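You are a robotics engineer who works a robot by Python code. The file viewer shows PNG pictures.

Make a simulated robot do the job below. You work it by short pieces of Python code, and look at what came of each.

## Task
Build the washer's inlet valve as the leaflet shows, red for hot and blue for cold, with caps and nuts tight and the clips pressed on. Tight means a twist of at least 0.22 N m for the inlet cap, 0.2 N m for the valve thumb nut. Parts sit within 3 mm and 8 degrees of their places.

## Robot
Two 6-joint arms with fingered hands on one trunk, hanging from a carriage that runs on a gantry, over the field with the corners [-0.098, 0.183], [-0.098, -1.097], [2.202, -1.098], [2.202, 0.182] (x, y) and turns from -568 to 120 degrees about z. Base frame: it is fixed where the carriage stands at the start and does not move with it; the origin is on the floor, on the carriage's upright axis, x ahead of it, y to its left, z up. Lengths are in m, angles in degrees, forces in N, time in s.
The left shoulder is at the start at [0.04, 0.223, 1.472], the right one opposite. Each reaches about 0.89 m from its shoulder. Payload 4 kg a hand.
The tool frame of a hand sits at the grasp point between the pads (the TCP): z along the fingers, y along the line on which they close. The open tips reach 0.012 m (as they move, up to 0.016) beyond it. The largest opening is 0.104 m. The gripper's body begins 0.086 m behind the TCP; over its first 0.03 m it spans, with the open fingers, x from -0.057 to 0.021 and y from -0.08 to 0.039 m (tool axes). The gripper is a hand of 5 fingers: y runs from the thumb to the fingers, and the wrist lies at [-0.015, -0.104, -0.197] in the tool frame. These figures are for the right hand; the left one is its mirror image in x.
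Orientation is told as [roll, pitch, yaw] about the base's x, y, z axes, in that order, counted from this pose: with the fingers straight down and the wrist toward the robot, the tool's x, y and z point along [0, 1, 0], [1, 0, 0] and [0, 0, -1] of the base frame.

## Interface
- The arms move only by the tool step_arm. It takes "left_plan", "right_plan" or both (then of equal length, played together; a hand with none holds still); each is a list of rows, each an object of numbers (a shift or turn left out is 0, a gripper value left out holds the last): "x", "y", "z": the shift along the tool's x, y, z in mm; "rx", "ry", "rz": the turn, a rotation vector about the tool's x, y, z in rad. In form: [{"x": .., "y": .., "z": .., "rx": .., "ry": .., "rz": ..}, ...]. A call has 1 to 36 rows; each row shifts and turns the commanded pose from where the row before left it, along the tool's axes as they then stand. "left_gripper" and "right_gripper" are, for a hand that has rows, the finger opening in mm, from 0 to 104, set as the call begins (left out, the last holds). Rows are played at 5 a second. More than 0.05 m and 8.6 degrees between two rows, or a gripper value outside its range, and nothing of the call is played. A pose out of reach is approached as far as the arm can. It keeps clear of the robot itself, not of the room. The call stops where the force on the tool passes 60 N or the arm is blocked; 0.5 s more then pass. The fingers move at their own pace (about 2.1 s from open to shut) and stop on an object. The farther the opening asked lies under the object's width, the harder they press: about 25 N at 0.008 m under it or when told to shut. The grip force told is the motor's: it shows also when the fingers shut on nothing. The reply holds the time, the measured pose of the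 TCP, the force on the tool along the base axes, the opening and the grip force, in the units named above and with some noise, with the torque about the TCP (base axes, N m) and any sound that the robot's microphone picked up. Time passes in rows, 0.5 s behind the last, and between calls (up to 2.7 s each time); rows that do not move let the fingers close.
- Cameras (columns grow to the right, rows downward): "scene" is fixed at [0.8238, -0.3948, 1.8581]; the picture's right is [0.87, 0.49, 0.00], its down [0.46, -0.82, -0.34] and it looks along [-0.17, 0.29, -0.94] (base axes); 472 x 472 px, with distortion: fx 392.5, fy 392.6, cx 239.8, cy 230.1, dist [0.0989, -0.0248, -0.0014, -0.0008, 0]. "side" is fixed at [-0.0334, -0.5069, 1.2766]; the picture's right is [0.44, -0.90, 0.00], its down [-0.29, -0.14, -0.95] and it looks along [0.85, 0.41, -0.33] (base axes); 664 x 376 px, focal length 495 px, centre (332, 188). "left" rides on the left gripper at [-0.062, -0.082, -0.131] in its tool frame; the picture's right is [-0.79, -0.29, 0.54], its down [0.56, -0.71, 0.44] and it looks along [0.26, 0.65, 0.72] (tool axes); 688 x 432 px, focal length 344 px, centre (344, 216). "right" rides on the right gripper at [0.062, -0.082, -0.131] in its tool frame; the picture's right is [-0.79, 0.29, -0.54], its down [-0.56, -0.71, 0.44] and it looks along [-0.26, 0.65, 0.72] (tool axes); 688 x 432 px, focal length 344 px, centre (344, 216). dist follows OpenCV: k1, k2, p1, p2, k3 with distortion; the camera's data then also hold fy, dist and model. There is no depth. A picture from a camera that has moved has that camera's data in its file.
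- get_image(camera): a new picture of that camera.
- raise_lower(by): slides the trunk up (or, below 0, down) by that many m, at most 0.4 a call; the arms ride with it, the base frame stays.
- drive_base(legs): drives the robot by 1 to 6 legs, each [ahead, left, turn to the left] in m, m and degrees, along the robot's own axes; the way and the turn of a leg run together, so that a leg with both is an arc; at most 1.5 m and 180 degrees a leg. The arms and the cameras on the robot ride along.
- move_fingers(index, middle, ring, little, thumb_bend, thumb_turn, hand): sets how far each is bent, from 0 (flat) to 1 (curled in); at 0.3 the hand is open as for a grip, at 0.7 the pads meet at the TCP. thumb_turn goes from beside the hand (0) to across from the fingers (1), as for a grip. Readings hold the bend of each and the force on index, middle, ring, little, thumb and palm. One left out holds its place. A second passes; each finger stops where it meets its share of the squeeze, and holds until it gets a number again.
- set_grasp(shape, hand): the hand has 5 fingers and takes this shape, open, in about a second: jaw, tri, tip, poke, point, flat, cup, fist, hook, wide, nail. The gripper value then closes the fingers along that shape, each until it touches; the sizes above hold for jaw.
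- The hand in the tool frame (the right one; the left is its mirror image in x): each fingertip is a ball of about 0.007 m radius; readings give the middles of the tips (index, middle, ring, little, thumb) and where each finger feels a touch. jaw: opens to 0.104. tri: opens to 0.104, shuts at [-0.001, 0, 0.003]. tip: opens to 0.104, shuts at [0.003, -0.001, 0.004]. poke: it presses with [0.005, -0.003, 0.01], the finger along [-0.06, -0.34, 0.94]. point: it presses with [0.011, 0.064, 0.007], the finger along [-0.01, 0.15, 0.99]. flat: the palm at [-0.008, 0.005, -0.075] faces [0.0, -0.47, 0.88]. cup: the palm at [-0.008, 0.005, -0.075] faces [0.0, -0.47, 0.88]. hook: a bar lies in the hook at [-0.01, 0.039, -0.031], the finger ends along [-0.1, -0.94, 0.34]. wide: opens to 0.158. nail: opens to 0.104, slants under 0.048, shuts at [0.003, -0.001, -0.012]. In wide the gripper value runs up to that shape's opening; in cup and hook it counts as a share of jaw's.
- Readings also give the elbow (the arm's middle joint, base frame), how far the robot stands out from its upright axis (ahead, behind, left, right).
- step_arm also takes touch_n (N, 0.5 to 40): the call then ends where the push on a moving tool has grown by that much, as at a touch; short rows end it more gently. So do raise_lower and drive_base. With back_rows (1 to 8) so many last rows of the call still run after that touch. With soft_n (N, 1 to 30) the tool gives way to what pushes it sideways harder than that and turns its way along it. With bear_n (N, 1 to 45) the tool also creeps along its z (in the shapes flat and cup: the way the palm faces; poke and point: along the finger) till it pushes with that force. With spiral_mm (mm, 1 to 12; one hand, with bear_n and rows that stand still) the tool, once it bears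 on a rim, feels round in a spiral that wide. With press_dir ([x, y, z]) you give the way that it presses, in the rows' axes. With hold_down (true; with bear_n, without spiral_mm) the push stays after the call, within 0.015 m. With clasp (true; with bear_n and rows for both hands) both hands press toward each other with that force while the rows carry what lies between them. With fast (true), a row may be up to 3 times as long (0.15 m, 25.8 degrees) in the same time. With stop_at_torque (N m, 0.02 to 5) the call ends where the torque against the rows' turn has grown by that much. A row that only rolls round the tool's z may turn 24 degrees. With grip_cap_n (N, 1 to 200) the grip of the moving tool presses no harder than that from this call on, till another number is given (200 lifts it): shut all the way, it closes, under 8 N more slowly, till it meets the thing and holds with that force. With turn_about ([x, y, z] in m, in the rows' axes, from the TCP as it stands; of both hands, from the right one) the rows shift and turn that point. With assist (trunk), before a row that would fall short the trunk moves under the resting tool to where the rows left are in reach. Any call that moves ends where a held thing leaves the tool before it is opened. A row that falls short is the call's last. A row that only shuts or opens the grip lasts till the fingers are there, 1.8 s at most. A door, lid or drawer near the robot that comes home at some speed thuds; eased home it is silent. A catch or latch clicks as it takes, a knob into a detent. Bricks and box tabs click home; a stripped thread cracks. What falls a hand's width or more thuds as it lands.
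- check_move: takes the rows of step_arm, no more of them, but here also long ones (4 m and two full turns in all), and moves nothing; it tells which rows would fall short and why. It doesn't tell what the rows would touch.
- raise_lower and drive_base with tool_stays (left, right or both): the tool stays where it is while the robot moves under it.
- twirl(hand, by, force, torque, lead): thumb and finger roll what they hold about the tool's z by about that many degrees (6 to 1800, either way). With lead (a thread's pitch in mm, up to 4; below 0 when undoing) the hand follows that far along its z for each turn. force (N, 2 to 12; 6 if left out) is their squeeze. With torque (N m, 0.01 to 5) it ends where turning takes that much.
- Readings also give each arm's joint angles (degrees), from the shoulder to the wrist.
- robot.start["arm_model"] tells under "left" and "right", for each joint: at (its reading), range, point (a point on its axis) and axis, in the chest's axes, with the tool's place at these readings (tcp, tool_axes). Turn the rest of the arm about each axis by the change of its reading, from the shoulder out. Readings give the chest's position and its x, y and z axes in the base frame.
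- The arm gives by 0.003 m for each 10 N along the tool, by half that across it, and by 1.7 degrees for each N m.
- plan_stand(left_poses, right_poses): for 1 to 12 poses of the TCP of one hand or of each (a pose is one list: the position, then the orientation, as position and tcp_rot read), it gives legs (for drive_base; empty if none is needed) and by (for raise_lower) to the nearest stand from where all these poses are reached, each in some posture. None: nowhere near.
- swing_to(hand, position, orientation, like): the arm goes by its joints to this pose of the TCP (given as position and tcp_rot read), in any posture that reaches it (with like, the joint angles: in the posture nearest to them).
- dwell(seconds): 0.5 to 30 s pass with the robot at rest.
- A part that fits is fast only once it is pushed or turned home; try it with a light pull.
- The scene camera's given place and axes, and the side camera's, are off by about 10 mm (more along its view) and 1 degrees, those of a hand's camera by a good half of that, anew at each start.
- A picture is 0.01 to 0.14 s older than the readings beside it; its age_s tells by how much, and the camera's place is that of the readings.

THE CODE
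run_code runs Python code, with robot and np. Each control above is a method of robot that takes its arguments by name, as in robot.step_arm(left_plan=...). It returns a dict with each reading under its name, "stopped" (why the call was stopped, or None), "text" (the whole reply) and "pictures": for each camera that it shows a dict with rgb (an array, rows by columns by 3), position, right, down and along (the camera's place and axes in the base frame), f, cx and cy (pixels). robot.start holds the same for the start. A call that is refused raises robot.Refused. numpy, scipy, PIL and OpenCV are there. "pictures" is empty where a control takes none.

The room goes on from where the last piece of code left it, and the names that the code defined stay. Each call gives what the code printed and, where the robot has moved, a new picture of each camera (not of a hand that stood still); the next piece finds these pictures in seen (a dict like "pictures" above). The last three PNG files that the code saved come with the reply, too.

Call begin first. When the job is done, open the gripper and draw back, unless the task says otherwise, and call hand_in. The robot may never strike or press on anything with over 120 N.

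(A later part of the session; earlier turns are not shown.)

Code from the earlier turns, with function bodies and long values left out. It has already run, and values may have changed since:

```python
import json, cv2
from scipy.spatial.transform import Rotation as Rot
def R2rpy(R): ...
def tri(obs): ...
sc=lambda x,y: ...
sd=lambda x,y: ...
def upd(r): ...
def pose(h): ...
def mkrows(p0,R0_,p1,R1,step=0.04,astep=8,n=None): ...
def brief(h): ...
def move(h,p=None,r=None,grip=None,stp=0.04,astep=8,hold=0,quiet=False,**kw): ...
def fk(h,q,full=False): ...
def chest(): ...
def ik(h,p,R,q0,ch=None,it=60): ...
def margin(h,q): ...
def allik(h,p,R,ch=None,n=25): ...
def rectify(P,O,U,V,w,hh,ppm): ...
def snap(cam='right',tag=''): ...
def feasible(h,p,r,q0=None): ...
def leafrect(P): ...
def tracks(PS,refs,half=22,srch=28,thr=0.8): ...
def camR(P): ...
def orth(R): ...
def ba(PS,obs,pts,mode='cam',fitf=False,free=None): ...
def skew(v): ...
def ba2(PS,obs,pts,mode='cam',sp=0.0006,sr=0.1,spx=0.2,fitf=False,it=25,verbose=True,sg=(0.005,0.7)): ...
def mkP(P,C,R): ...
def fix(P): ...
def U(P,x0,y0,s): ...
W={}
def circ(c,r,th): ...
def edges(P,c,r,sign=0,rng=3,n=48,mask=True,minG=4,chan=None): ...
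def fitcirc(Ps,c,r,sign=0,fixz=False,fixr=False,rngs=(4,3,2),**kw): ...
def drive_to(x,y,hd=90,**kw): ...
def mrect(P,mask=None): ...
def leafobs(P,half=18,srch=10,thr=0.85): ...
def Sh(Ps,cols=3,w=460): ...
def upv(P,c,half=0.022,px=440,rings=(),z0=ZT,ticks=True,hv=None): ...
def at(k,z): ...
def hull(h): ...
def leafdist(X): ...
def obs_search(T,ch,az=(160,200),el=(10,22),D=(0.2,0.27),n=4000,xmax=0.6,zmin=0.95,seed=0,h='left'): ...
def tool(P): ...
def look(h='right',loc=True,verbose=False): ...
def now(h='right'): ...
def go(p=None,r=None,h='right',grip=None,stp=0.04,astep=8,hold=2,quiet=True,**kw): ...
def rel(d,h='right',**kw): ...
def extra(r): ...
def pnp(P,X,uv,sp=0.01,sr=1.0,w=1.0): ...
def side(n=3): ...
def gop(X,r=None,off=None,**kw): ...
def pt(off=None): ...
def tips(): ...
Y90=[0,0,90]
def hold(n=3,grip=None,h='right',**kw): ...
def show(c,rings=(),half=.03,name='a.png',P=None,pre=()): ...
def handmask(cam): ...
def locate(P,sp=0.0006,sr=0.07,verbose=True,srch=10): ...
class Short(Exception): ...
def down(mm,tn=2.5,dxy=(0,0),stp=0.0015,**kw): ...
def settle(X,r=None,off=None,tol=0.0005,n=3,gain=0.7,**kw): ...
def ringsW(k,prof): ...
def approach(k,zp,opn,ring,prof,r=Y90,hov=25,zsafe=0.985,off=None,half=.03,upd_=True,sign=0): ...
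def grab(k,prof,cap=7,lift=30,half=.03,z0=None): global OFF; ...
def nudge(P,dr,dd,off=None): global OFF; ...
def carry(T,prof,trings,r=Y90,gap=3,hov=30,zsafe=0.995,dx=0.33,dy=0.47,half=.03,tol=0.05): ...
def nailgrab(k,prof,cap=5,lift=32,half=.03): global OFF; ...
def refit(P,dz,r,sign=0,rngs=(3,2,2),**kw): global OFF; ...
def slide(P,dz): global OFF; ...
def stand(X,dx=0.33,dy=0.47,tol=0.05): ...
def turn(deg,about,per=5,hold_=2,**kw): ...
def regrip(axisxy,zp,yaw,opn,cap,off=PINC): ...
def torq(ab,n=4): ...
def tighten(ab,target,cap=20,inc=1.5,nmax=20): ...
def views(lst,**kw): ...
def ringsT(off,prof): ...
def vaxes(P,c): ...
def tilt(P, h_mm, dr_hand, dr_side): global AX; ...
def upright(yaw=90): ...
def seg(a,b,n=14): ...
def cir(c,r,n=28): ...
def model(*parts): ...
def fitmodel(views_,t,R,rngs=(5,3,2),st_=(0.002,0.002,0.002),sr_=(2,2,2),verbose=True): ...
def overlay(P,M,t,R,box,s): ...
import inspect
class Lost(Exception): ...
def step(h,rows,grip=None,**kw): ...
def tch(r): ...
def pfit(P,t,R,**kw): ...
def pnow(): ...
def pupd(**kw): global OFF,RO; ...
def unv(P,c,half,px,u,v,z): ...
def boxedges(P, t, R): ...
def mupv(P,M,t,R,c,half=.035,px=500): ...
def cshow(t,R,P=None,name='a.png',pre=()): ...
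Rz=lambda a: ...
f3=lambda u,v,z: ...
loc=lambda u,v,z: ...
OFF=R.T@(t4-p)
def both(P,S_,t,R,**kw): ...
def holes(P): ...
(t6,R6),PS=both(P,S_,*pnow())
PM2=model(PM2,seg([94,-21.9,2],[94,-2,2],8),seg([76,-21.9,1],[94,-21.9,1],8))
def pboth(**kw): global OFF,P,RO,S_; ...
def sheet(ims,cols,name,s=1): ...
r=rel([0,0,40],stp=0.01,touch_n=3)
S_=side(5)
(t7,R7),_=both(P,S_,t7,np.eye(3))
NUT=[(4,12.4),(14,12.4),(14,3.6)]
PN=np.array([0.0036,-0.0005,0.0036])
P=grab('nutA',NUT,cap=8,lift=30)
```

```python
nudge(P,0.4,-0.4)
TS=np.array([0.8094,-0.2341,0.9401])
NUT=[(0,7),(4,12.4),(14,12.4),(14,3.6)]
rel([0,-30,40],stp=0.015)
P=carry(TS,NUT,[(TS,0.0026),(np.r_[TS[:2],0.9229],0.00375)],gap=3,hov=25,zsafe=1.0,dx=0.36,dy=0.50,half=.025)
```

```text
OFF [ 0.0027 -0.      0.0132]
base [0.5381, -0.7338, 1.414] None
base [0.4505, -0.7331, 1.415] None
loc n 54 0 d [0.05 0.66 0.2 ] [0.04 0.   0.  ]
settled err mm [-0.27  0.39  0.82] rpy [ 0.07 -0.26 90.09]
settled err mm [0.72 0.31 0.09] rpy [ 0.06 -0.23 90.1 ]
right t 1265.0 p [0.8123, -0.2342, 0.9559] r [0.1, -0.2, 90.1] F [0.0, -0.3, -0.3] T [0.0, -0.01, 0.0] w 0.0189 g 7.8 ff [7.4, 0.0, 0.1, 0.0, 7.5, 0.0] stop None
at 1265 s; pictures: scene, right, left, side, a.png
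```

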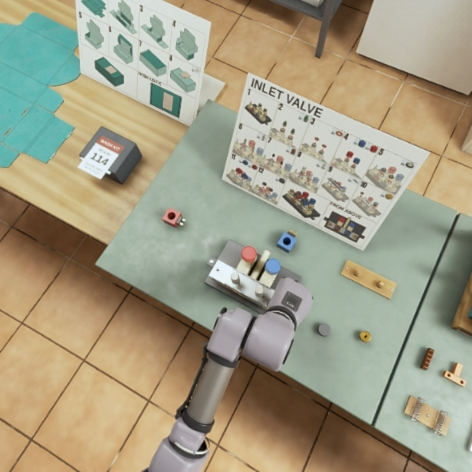

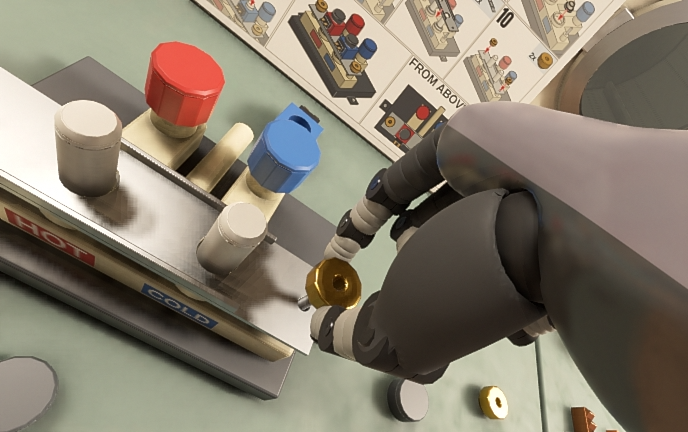

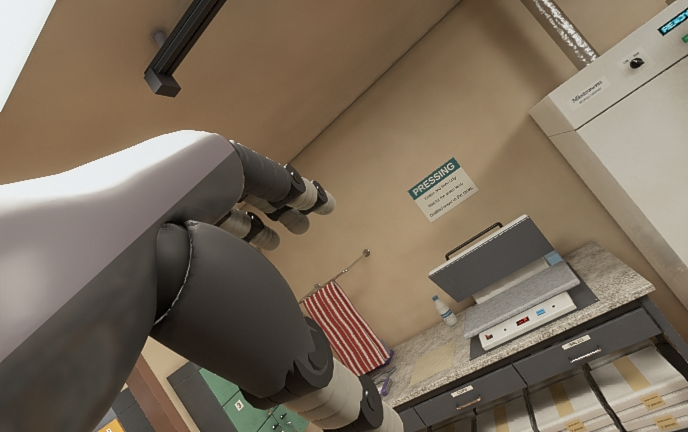

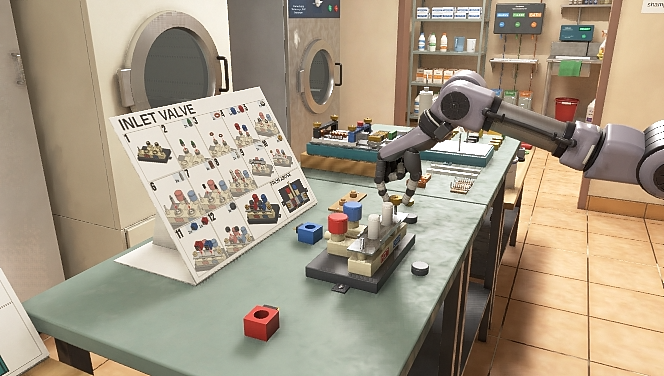

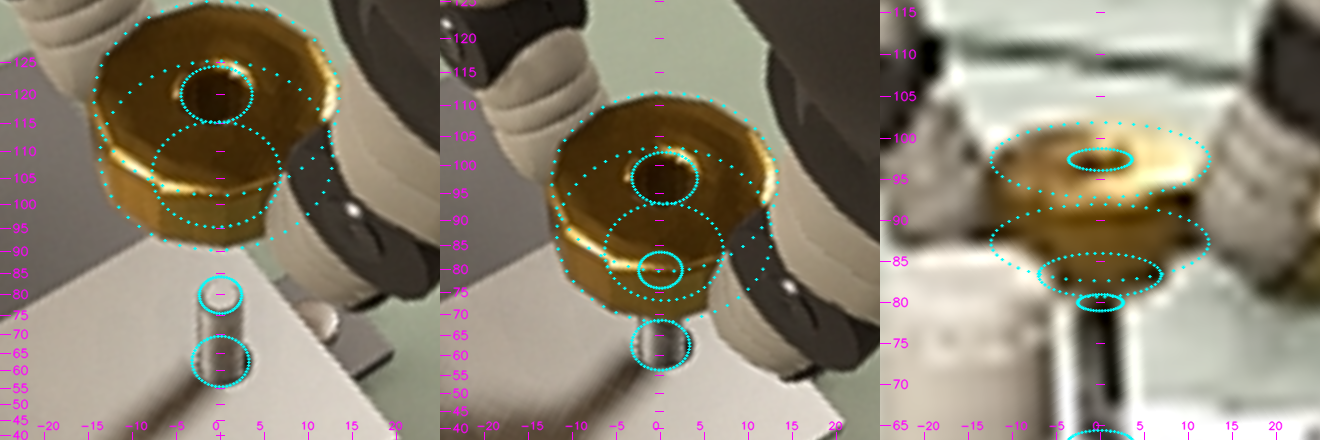

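```python
e=(TS-pt(OFF))*1000
r=down(22,2.0,dxy=(e[0]*0.7,e[1]*0.7),stp=0.001);P=look();print(pt(OFF));r=upd(robot.dwell(seconds=1));brief('right')
show(TS,ringsT(OFF,NUT)+[(np.r_[TS[:2],0.9229],0.00375)],P=P,half=.025)
```

```text
right t 1269.0 p [0.8117, -0.2325, 0.9395] r [0.1, -0.2, 90.1] F [-0.4, -0.5, -2.6] T [0.02, 0.01, -0.02] w 0.0189 g 8.5 ff [7.2, 0.1, 0.0, 0.0, 7.0, 0.1] stop stopped in row 18 (right hand): the force on the tool changed by as much as was asked; the commanded pose now lies on the row's line, as far along as the tool got
[ 0.8089 -0.2341  0.9274]
right t 1270.0 p [0.8135, -0.2327, 0.9403] r [0.1, -0.2, 90.1] F [-1.4, 0.1, -0.1] T [-0.01, 0.02, 0.03] w 0.0192 g 7.9 ff [7.4, 0.0, 0.0, 0.0, 7.3, 0.0] stop None
at 1270 s; pictures: scene, right, side, a.png
```

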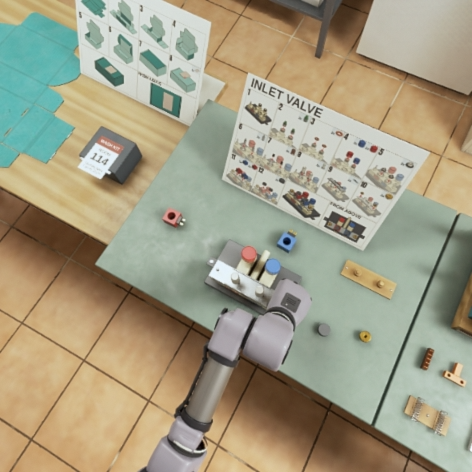

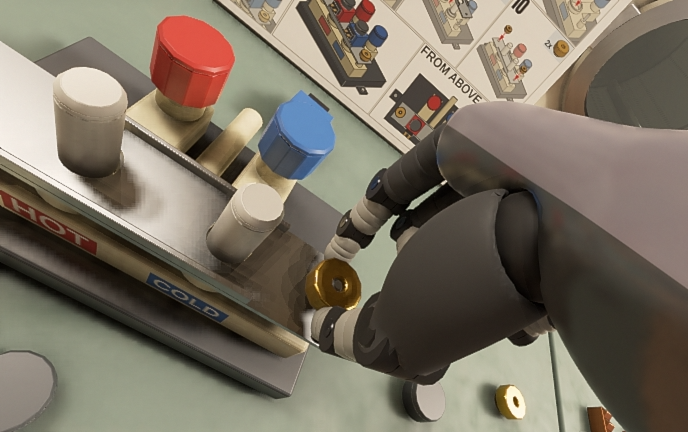

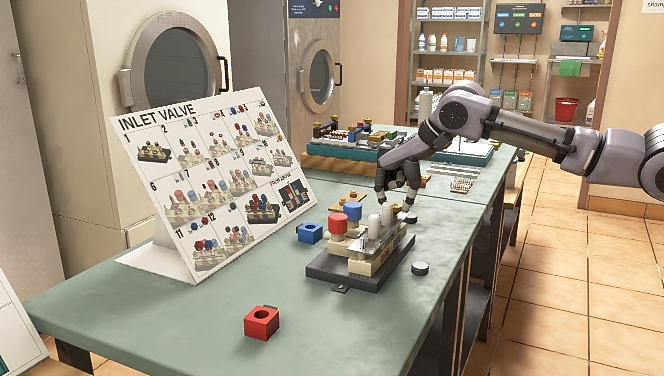

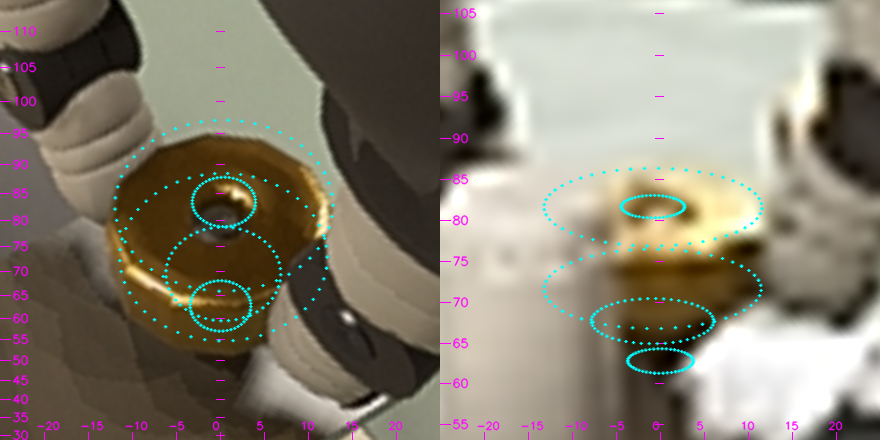

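```python
hold(3,0,grip_cap_n=11);P=look();p,R=now();ab=R.T@(np.r_[TS[:2],0.937]-p);print(ab)
r=turn(55,ab,per=4,bear_n=3,stop_at_torque=0.15);P=look();print(pt(OFF),torq(ab,2))
def nutz(P,xy,z0):
    # height of the nut's top from its outline, given that it is on the stud's axis
    best=[]
    for z in np.arange(z0-0.004,z0+0.0021,0.00025):
        c,rr,e,n=fitcirc([P],np.r_[xy[:2],z],0.0122,0,fixz=True,fixr=True,mask=False,rngs=(2,));best.append((np.linalg.norm(c[:2]-xy[:2])+e*0.001,z))
    return min(best)[1]
P=look();show(TS,ringsT(OFF,NUT)+[(np.r_[TS[:2],0.9229],0.00375)],P=P,half=.025)
```

```text
[ 0.003  -0.0001  0.0031]
right t 1274.0 p [0.8115, -0.2372, 0.9397] r [0.4, -0.2, 34.8] F [-0.6, -1.7, 4.2] T [0.02, 0.06, 0.03] w 0.019 g 10.9 ff [9.3, 0.0, 0.0, 0.0, 11.2, 0.0] stop None
[ 0.8101 -0.2341  0.9261] 0.04122124023427892
at 1275 s; pictures: scene, right, side, a.png
```

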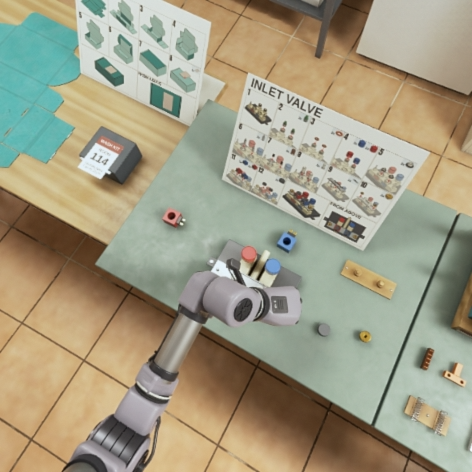

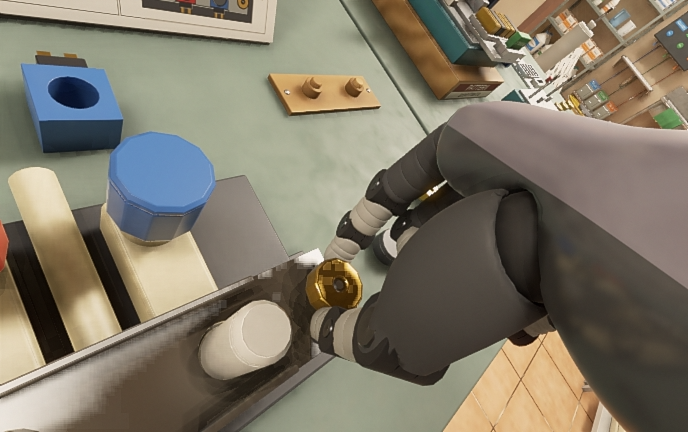

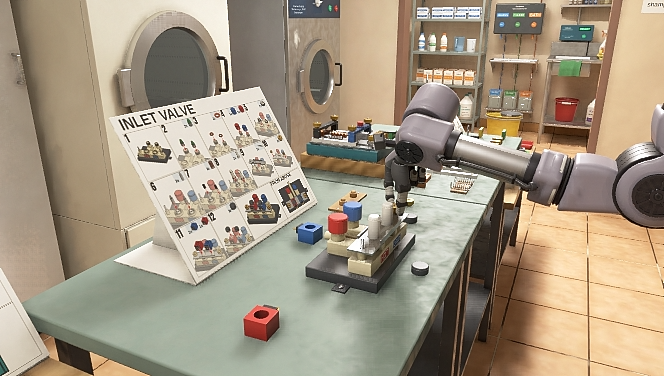

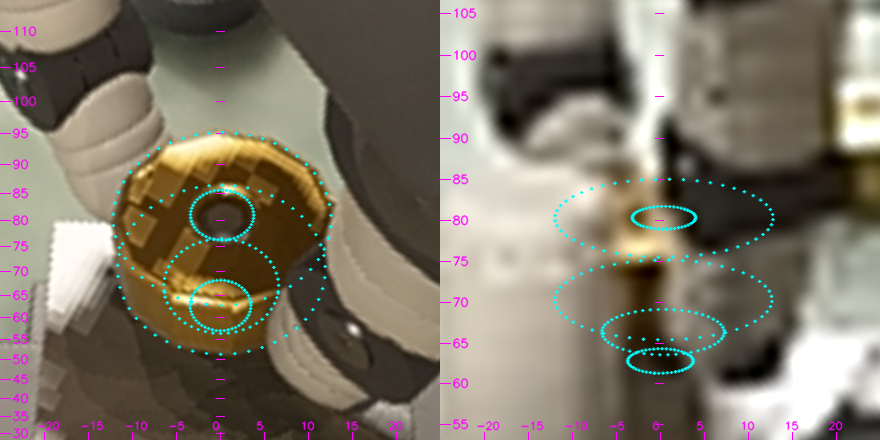

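```python
tot=55
def stroke(TS,zp,y0=140,deg=110,cap=11,sat=0.12):
    global ab,tot,P
    ab,P=regrip(TS,zp,y0,36,cap,off=PN);ya=R2rpy(now()[1])[2]
    r=turn(deg,ab,per=4,bear_n=3,stop_at_torque=sat);P=look();yb=R2rpy(now()[1])[2];tot+=ya-yb
    print('total',round(tot),'torque',round(torq(ab,2),3));return r
ims=[]
for i in range(3):
    r=stroke(TS,0.9355-0.0003*i);ims.append(upv(P,TS,.025,rings=[(TS,0.0026)]))
    if r['stopped']: break
sheet(ims,3,'a.png')
```

```text
settled err mm [ 0.24  0.42 -0.61] rpy [ -0.28  -0.17 139.91]
right t 1283.9 p [0.8111, -0.2312, 0.9376] r [-0.2, -0.2, 139.7] F [-0.6, -1.4, 0.0] T [0.01, 0.0, -0.01] w 0.0197 g 10.8 ff [10.1, 0.0, 0.0, 0.0, 9.9, 0.0] stop None
right t 1290.1 p [0.8124, -0.2371, 0.9362] r [0.2, -0.2, 30.0] F [-0.6, -1.6, 3.4] T [0.01, 0.03, 0.02] w 0.0199 g 11.2 ff [10.5, 0.0, 0.1, 0.0, 11.9, 0.0] stop None
total 165 torque 0.044
settled err mm [ 0.72 -0.61 -0.48] rpy [  0.11  -0.4  139.88]
right t 1301.3 p [0.8109, -0.2323, 0.9386] r [0.1, -0.4, 139.9] F [-0.7, 0.2, 1.1] T [-0.01, 0.0, -0.07] w 0.021 g 11.1 ff [9.7, 0.0, 0.0, 0.1, 9.4, 0.1] stop None
right t 1307.5 p [0.8106, -0.2375, 0.9364] r [0.3, -0.3, 30.0] F [-2.0, -1.1, 2.7] T [0.0, 0.01, 0.01] w 0.0211 g 10.7 ff [9.3, 0.0, 0.0, 0.1, 11.2, 0.1] stop None
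total 275 torque 0.005
settled err mm [0.   0.47 0.57] rpy [  0.06  -0.54 139.79]
right t 1317.0 p [0.8117, -0.231, 0.9384] r [0.0, -0.5, 139.7] F [-0.3, 0.0, 1.5] T [0.01, 0.03, 0.01] w 0.0197 g 11.0 ff [10.1, 0.0, 0.1, 0.0, 9.5, 0.0] stop None
right t 1323.3 p [0.8121, -0.238, 0.9376] r [0.0, -0.2, 29.5] F [1.1, -5.4, 1.8] T [-0.01, -0.02, 0.01] w 0.0193 g 11.2 ff [9.4, 0.1, 0.0, 0.1, 11.9, 0.0] stop None
total 385 torque 0.032
at 1324 s; pictures: scene, right, side, a.png
```

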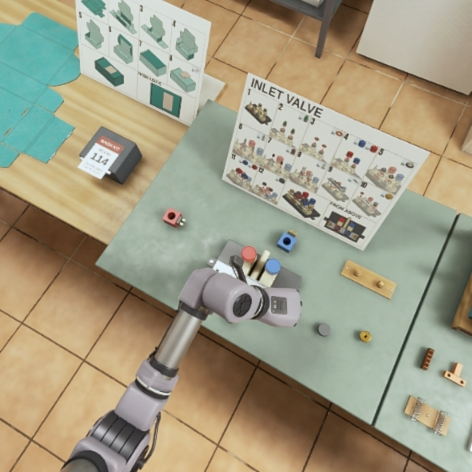

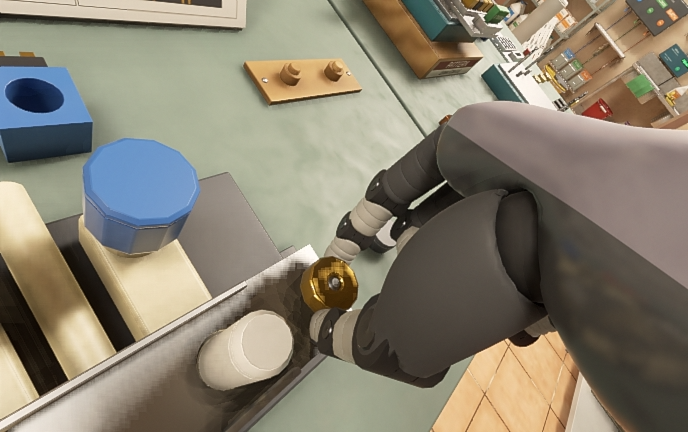

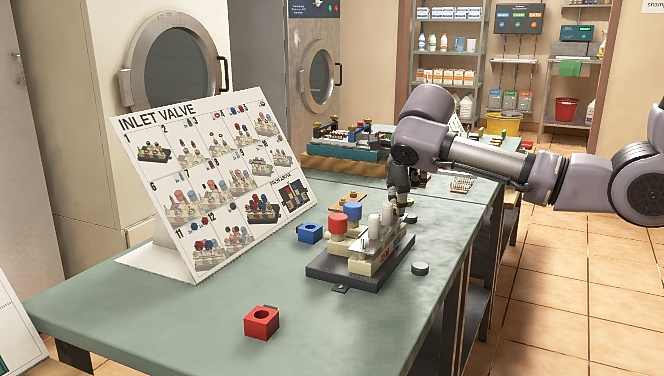

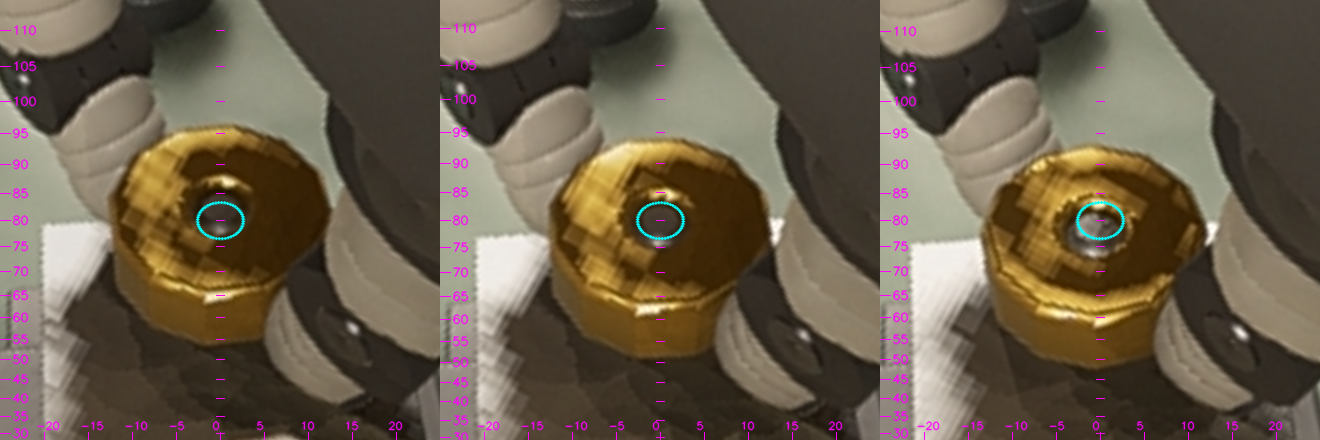

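```python
ims=[]
for i in range(6):
    r=stroke(TS,0.9345-0.00025*i);ims.append(upv(P,TS,.025,rings=[(TS,0.0026)]))
    if r['stopped']: break
sheet(ims,3,'a.png')
```

```text
settled err mm [0.51 0.08 0.43] rpy [  0.1   -0.48 140.06]
right t 1334.1 p [0.8103, -0.2307, 0.9371] r [0.2, -0.5, 140.0] F [-1.4, 0.3, 0.0] T [0.0, 0.05, -0.01] w 0.0197 g 10.6 ff [10.7, 0.0, 0.1, 0.0, 9.4, 0.1] stop None
right t 1340.3 p [0.8117, -0.2379, 0.9364] r [0.4, -0.3, 30.2] F [-2.1, -0.6, 3.9] T [0.01, -0.02, 0.02] w 0.0197 g 10.9 ff [10.2, 0.0, 0.0, 0.0, 11.9, 0.0] stop None
total 495 torque 0.019
settled err mm [ 0.28  0.58 -0.54] rpy [  0.25  -0.15 140.13]
right t 1351.0 p [0.8109, -0.2305, 0.9375] r [0.3, -0.1, 140.1] F [-0.5, 0.0, 0.0] T [0.02, -0.01, 0.0] w 0.0206 g 10.6 ff [10.0, 0.0, 0.1, 0.0, 9.4, 0.1] stop None
right t 1357.2 p [0.8122, -0.2363, 0.9368] r [-0.2, 0.0, 30.0] F [-1.3, -1.6, 2.7] T [0.0, -0.02, 0.04] w 0.0188 g 11.3 ff [9.8, 0.0, 0.1, 0.0, 11.4, 0.1] stop None
total 605 torque 0.04
settled err mm [ 0.56 -0.08 -0.06] rpy [  0.25   0.05 139.8 ]
right t 1367.9 p [0.8108, -0.2319, 0.9369] r [0.3, -0.1, 139.9] F [-1.6, 0.2, -0.5] T [-0.02, 0.03, 0.02] w 0.0217 g 11.0 ff [10.1, 0.0, 0.0, 0.0, 8.7, 0.1] stop None
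right t 1374.1 p [0.8133, -0.2362, 0.9367] r [0.1, 0.2, 29.9] F [-0.6, -2.7, 4.1] T [0.0, 0.01, 0.05] w 0.0186 g 11.2 ff [9.6, 0.0, 0.0, 0.0, 11.7, 0.0] stop None
total 715 torque 0.032
settled err mm [ 0.2  -0.16  0.53] rpy [  0.44  -0.04 139.97]
right t 1384.5 p [0.8099, -0.231, 0.9384] r [0.5, -0.1, 139.8] F [-2.0, 0.1, -0.6] T [0.03, 0.01, -0.04] w 0.0185 g 10.3 ff [11.3, 0.0, 0.0, 0.0, 9.2, 0.0] stop None
right t 1390.7 p [0.8128, -0.2366, 0.936] r [-0.1, 0.2, 29.6] F [-1.8, -0.5, 3.4] T [-0.02, 0.02, -0.02] w 0.0189 g 11.0 ff [9.9, 0.0, 0.1, 0.0, 11.6, 0.1] stop None
total 825 torque -0.006
settled err mm [0.05 0.09 0.39] rpy [  0.37   0.1  140.2 ]
right t 1399.6 p [0.8108, -0.2332, 0.9369] r [0.4, 0.1, 140.2] F [-2.6, -0.9, 0.1] T [-0.03, 0.01, 0.04] w 0.0222 g 10.9 ff [9.9, 0.1, 0.0, 0.1, 8.7, 0.1] stop None
right t 1406.0 p [0.8119, -0.236, 0.9351] r [-0.6, 0.3, 30.3] F [0.6, -3.0, 2.8] T [0.0, 0.02, 0.06] w 0.0217 g 10.9 ff [9.0, 0.0, 0.1, 0.0, 11.5, 0.0] stop None
total 935 torque 0.012
settled err mm [ 0.34 -0.37 -0.45] rpy [  0.12   0.11 140.01]
right t 1415.3 p [0.8107, -0.2314, 0.9368] r [0.2, 0.1, 140.0] F [-0.5, 0.4, -0.2] T [0.02, 0.01, -0.01] w 0.0229 g 8.1 ff [6.5, 0.1, 0.0, 0.0, 5.1, 0.0] stop None
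right t 1421.5 p [0.8123, -0.2371, 0.9356] r [-0.1, 0.2, 30.0] F [-1.7, -0.7, 2.6] T [-0.01, 0.0, 0.04] w 0.0211 g 10.9 ff [10.4, 0.0, 0.0, 0.1, 11.1, 0.1] stop None
total 1045 torque 0.05
sheet scaled to (792, 1188, 3)
sheet scaled to (713, 1069, 3)
at 1423 s; pictures: scene, side, a.png
```

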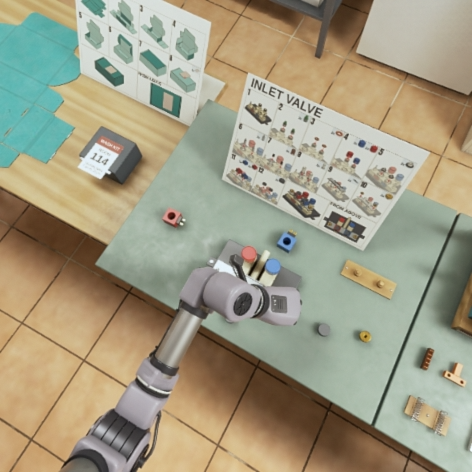

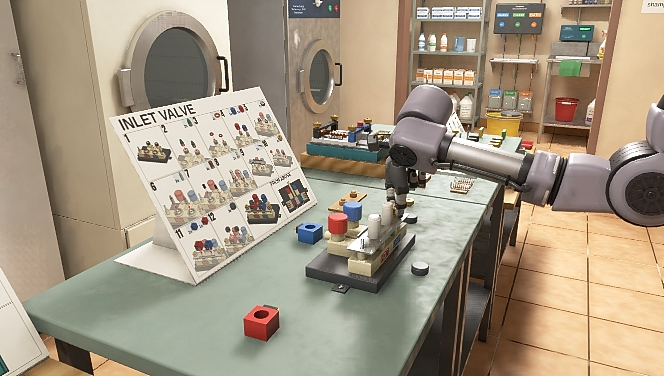

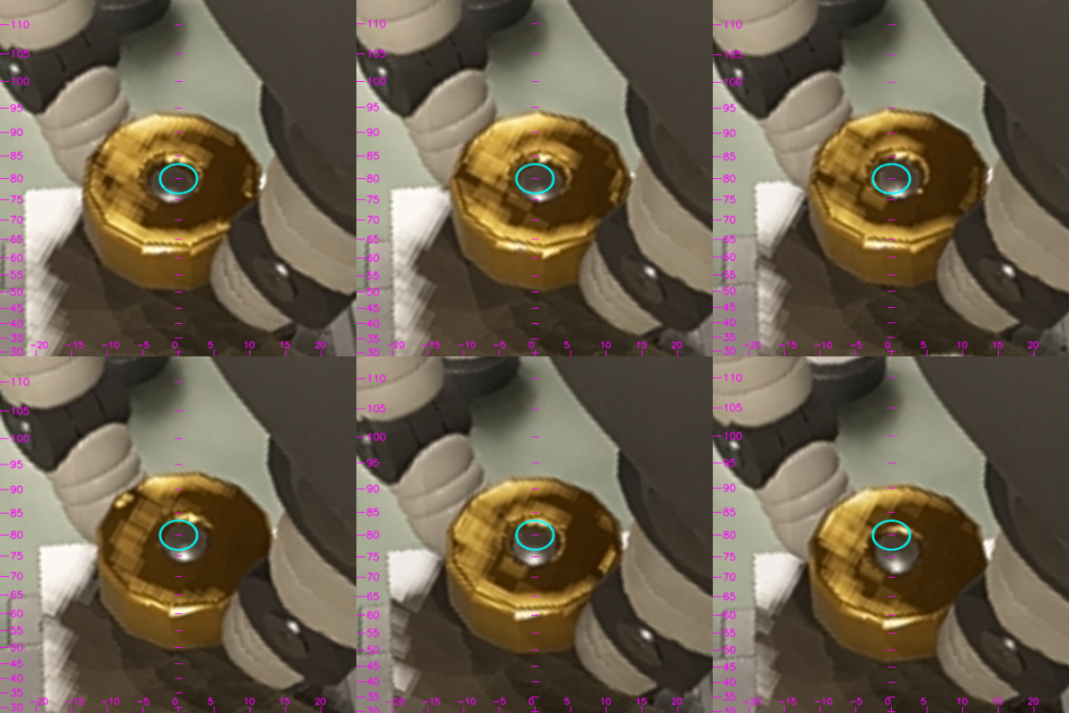

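```python
ims=[]
for i in range(3):
    r=stroke(TS,0.9335)
    ims.append(upv(P,TS,.025,rings=[(TS,0.0026)]))
    if r['stopped']: break
sheet(ims,3,'a.png')
```

```text
settled err mm [-0.22  0.29 -0.66] rpy [  0.14   0.07 139.79]
right t 1430.8 p [0.8111, -0.2308, 0.9365] r [0.1, 0.2, 139.7] F [-0.1, -0.8, 0.2] T [0.0, 0.01, -0.01] w 0.0218 g 10.2 ff [9.5, 0.0, 0.1, 0.0, 10.4, 0.0] stop None
right t 1437.0 p [0.8118, -0.2384, 0.9353] r [-0.3, 0.4, 29.6] F [-0.5, -0.5, 2.1] T [-0.03, 0.05, 0.06] w 0.0216 g 11.0 ff [9.8, 0.0, 0.1, 0.1, 13.4, 0.1] stop None
total 1155 torque 0.065
settled err mm [-0.29 -0.29 -0.4 ] rpy [  0.27   0.19 140.28]
right t 1448.1 p [0.8104, -0.2316, 0.9366] r [0.3, 0.2, 140.2] F [-0.2, 0.3, 0.5] T [-0.01, 0.02, -0.02] w 0.0217 g 11.3 ff [9.9, 0.1, 0.1, 0.1, 9.3, 0.0] stop None
right t 1454.4 p [0.8116, -0.2369, 0.9352] r [-0.4, 0.4, 30.3] F [-1.3, -3.0, 3.7] T [-0.04, 0.07, 0.05] w 0.0221 g 10.9 ff [8.2, 0.0, 0.0, 0.1, 13.4, 0.0] stop None
total 1265 torque 0.042
settled err mm [-0.43 -0.07 -0.34] rpy [  0.26   0.21 140.06]
right t 1464.2 p [0.8114, -0.2315, 0.9365] r [0.3, 0.2, 140.0] F [-0.8, -0.7, 0.3] T [-0.04, 0.03, 0.0] w 0.0231 g 9.6 ff [7.2, 0.0, 0.1, 0.0, 7.5, 0.0] stop None
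right t 1470.4 p [0.8111, -0.2374, 0.9351] r [-0.1, 0.0, 30.1] F [-2.0, -1.0, 2.7] T [0.03, 0.02, 0.04] w 0.0223 g 11.2 ff [8.5, 0.1, 0.0, 0.0, 10.4, 0.1] stop None
total 1375 torque 0.003
at 1471 s; pictures: scene, side, a.png
```

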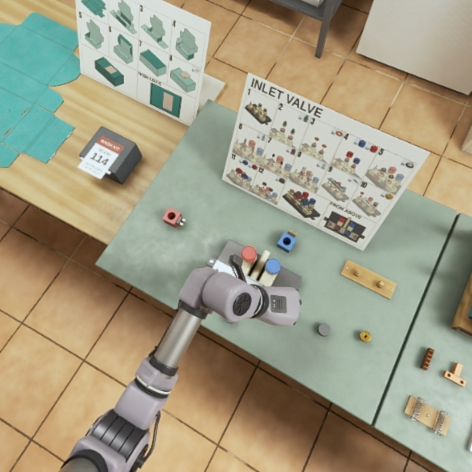

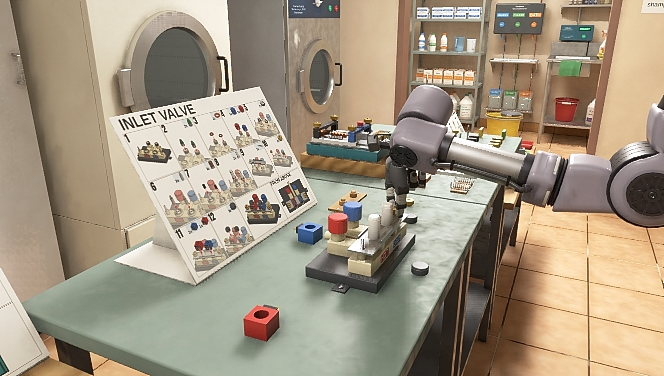

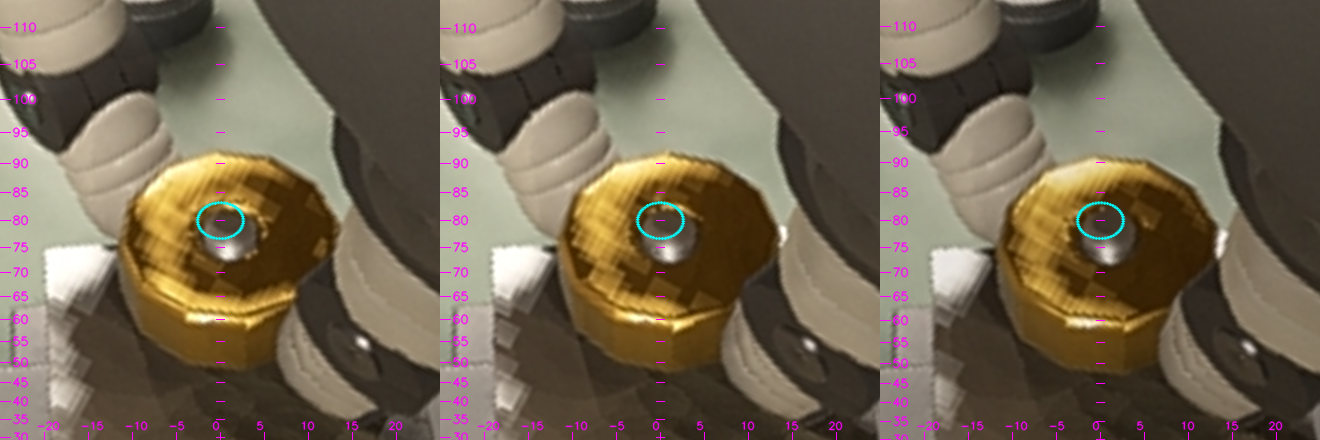

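```python
hold(4,36);look();rel([0,0,35],stp=0.01);go(None,[0,0,90]);look()
go([0.83,-0.215,0.985],[0,0,90],stp=0.02);Pa=look(verbose=True)
go([0.87,-0.20,0.955],[0,0,90],stp=0.02);Pb=look(verbose=True);S_=side(8)
rg=[(np.r_[TS[:2],0.9229],0.007),(np.r_[TS[:2],0.9369],0.0122),(TS,0.0026)]
sheet([upv(Q,TS-[0,0,.01],.022,px=560,rings=rg) for Q in(Pa,Pb,S_)],3,'a.png')
```

```text
loc n 55 1 d [-0.23  0.5  -0.13] [ 0.03 -0.02 -0.03]
loc n 37 1 d [-0.06  0.23 -0.29] [-0.03  0.04  0.02]
at 1480 s; pictures: scene, right, side, a.png
```

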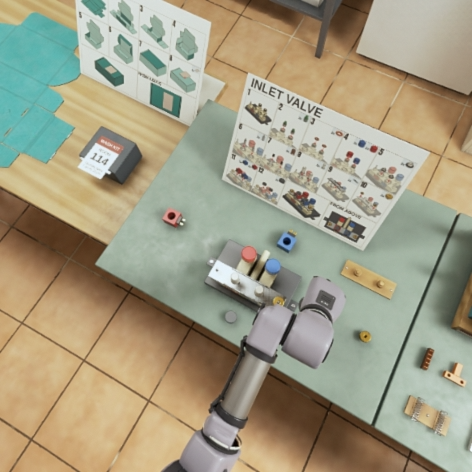

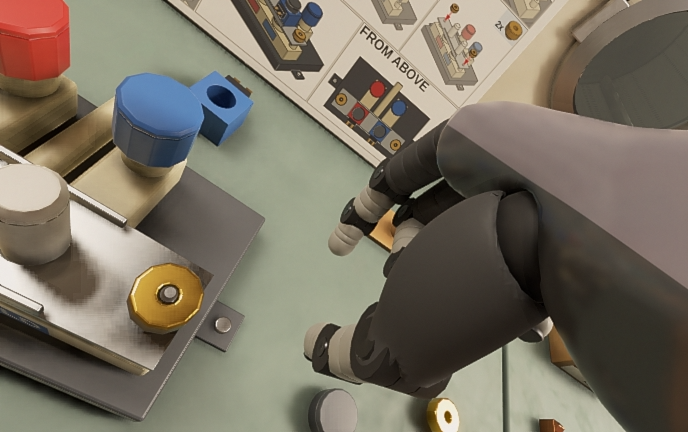

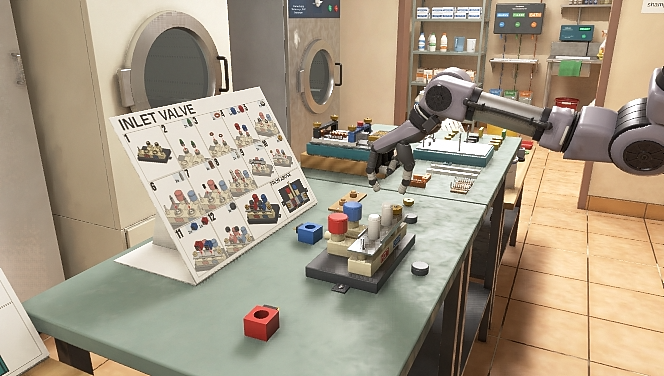

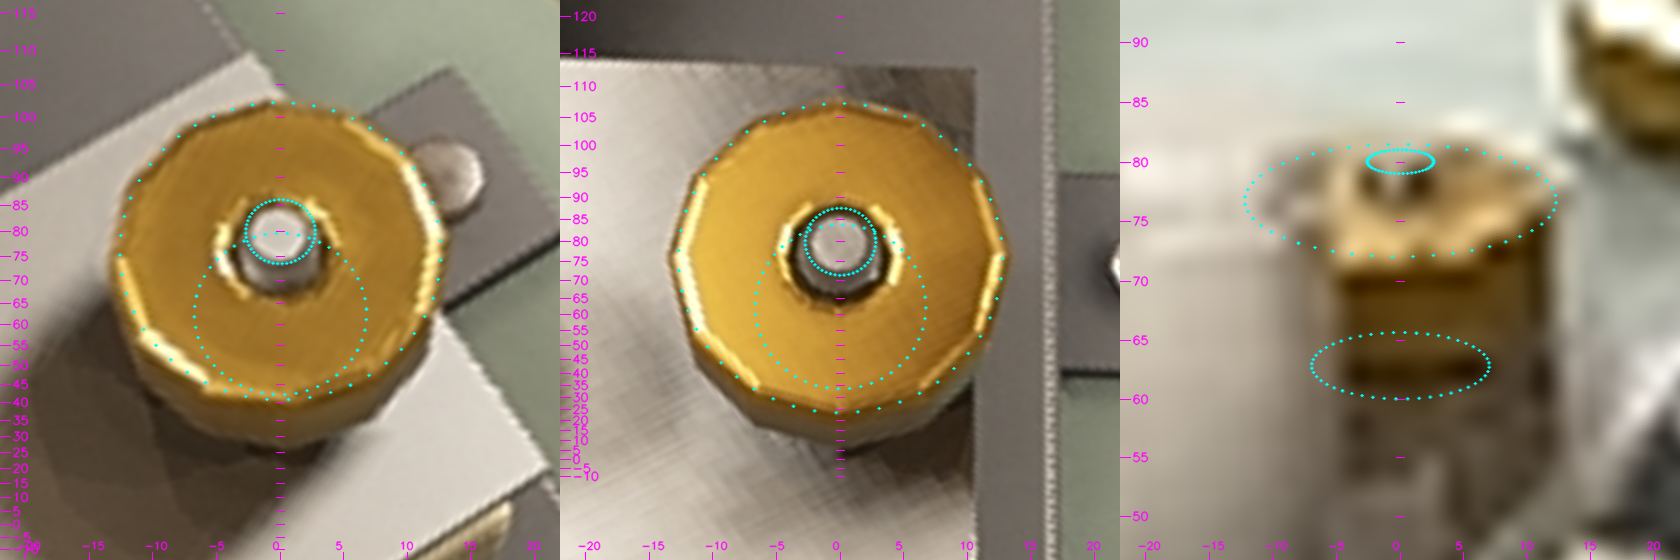

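```python
def stroke(TS,zp,y0=140,deg=110,cap=11,sat=0.12,bear=None):
    global ab,tot,P,Ps0
    ab,Ps0=regrip(TS,zp,y0,36,cap,off=PN);ya=R2rpy(now()[1])[2]
    kw=dict(bear_n=bear) if bear else {}
    r=turn(deg,ab,per=4,stop_at_torque=sat,**kw);P=look();yb=R2rpy(now()[1])[2];tot+=ya-yb
    print('total',round(tot),'torque',round(torq(ab,2),3));return r
rel([0,0,15]);gop(np.r_[TS[:2],0.965],Y90,PN,stp=0.02);look();gop(np.r_[TS[:2],0.934],Y90,PN,stp=0.008,touch_n=3)
ims=[]
for i in range(3):
    r=stroke(TS,0.9335)
    ims+=[cv2.resize(Q['rgb'][245:335,290:380],None,fx=3,fy=3,interpolation=cv2.INTER_CUBIC) for Q in(Ps0,P)]
    if r['stopped']: break
sheet(ims,6,'a.png')
```

```text
settled err mm [ 0.08  0.09 -0.31] rpy [ -0.15   0.08 139.95]
right t 1491.1 p [0.8118, -0.2314, 0.9362] r [-0.1, 0.1, 139.9] F [0.8, -0.7, 0.2] T [0.04, 0.02, -0.01] w 0.0225 g 11.1 ff [8.7, 0.0, 0.0, 0.0, 9.9, 0.0] stop None
right t 1497.2 p [0.8102, -0.2376, 0.9369] r [0.0, 0.2, 30.3] F [-1.0, -0.4, 0.7] T [-0.01, -0.01, 0.03] w 0.0192 g 10.6 ff [9.1, 0.1, 0.0, 0.1, 10.3, 0.1] stop None
total 1484 torque 0.011
settled err mm [-0.13 -0.27 -0.09] rpy [  0.3    0.13 139.74]
right t 1506.9 p [0.811, -0.2305, 0.9362] r [0.3, 0.2, 139.8] F [-0.3, 0.5, 1.9] T [0.0, -0.01, 0.02] w 0.0215 g 5.2 ff [4.3, 0.0, 0.1, 0.0, 4.0, 0.0] stop None
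right t 1515.0 p [0.813, -0.2373, 0.9374] r [0.0, 0.2, 30.0] F [0.3, -0.6, 1.5] T [0.01, 0.03, 0.09] w 0.0183 g 10.8 ff [10.5, 0.0, 0.1, 0.1, 11.0, 0.1] stop None
total 1594 torque 0.106
settled err mm [0.37 0.97 0.04] rpy [ -0.09  -0.03 139.66]
right t 1525.7 p [0.8118, -0.2307, 0.9367] r [-0.2, 0.0, 139.6] F [0.6, 2.5, 1.3] T [0.01, 0.0, -0.06] w 0.0185 g 10.7 ff [8.2, 0.0, 0.0, 0.0, 6.9, 0.0] stop None
right t 1529.5 p [0.813, -0.2334, 0.9363] r [0.3, 0.0, 95.6] F [-0.5, 1.2, 0.9] T [0.0, 0.02, 0.14] w 0.0193 g 10.6 ff [12.5, 0.0, 0.0, 0.1, 11.2, 0.0] stop stopped in row 13 (right hand): the torque grew by the amount asked; the commanded pose is now the measured one
total 1638 torque 0.123
at 1531 s; pictures: scene, right, side, a.png
```

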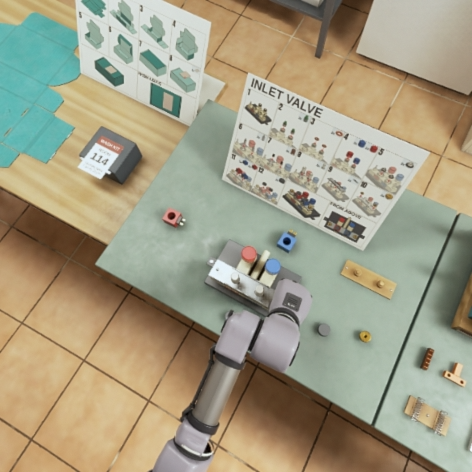

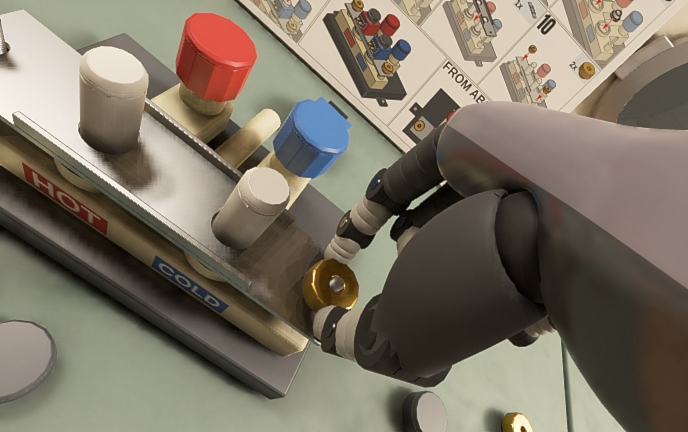

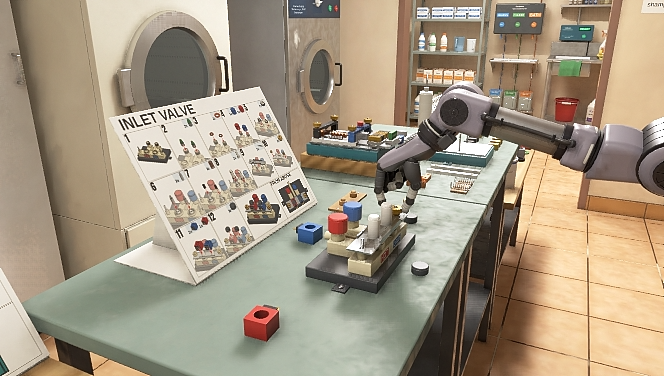

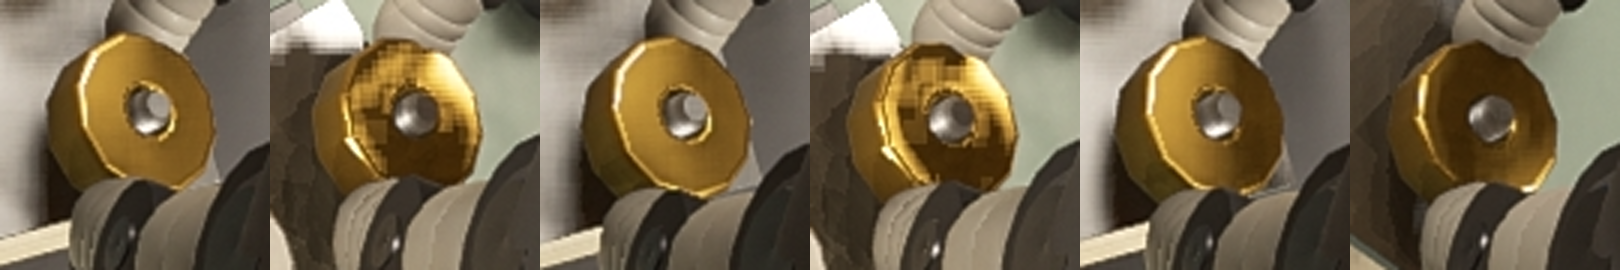

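```python
hold(4,36);look();rel([0,0,55],stp=0.01);go(None,[0,0,90]);look()
go([0.75,-0.232,0.99],[0,0,90],stp=0.02);P=look(verbose=True);S_=side(8)
t8,R8=t7.copy(),np.eye(3)
for rr in((9,6,4),(5,3,2)): (t8,R8),_=both(P,S_,t8,R8,rngs=rr)
print(t8,Rot.from_matrix(R8).as_euler('xyz',degrees=True))
sheet([overlay(P,PM2[0],t8,R8,(40,132,440,432),2),mupv(S_,PS[0],t8,R8,t7,.06,px=600)],3,'a.png')
```

```text
loc n 67 0 d [ 0.2   0.47 -0.25] [-0.01 -0.03  0.  ]
fit d [-1.28  0.75  0.31] [0.32 0.58 0.22] res 0.72
fit d [-0.    0.03 -0.01] [ 0.03 -0.03 -0.01] res 0.47
[ 0.7265 -0.2333  0.9212] [0.3515 0.5426 0.2138]
at 1536 s; pictures: scene, right, side, a.png
```

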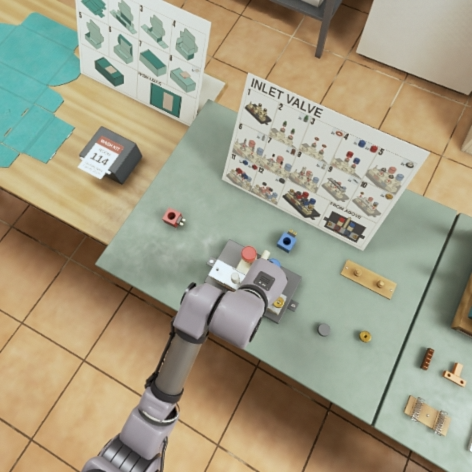

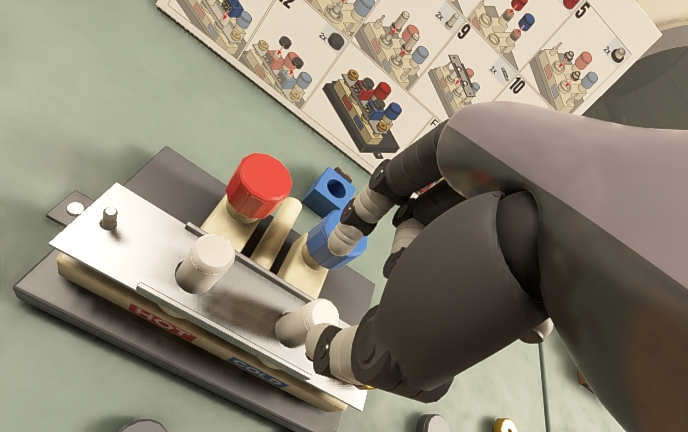

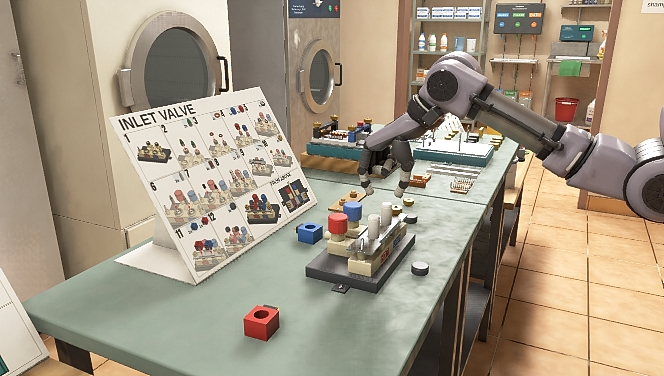

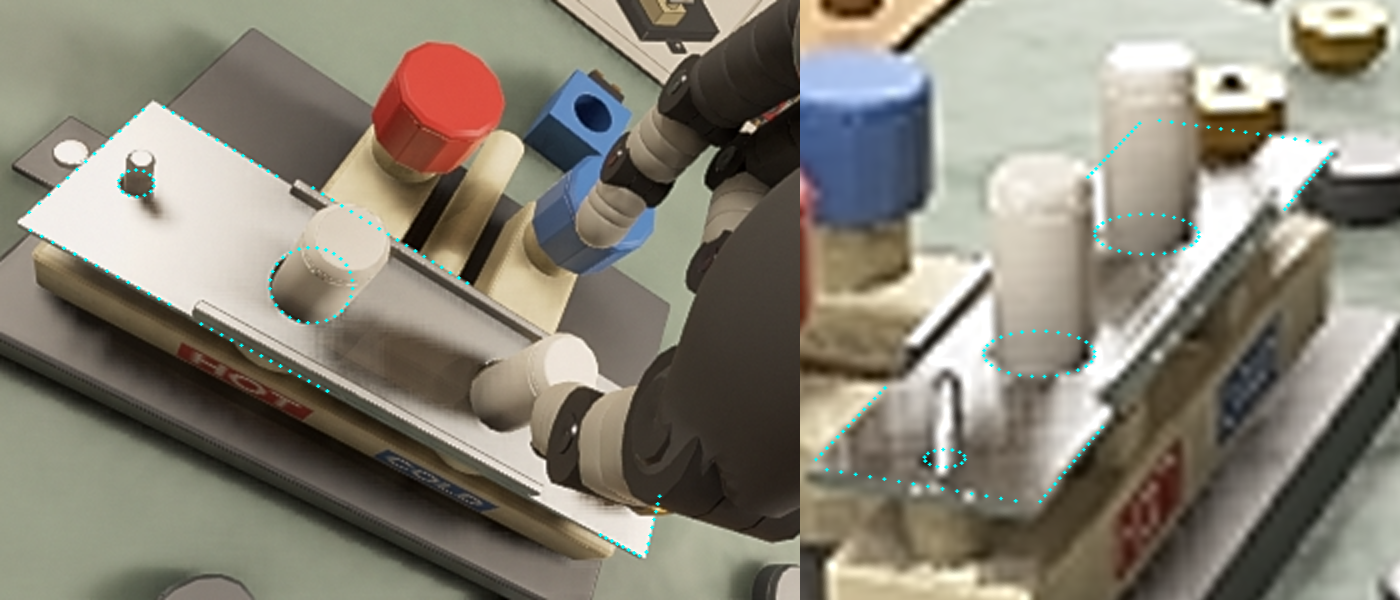

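```python
rel([0,0,15]);stand(W['nutB'],0.34,0.49)
NUT=[(4,12.4),(14,12.4),(14,3.6)];AX=np.array([0,0,-1.])
approach('nutB',9.5,38,(14,12.0),NUT,off=PN,zsafe=1.0)
```

```text
base [0.6839, -0.6849, 1.4136] None
fit shift [0.29 0.34 0.  ] res 0.31
settled err mm [-0.53 -0.29 -0.62] rpy [-0.07  0.08 90.35]
settled err mm [ 0.27  0.14 -0.3 ] rpy [-0.05  0.   90.32]
(array([0.0084, 0.0254, 0.0046]), array([-0.0001, -0.0251,  0.0023]))
at 1549 s; pictures: scene, right, left, side, a.png
```

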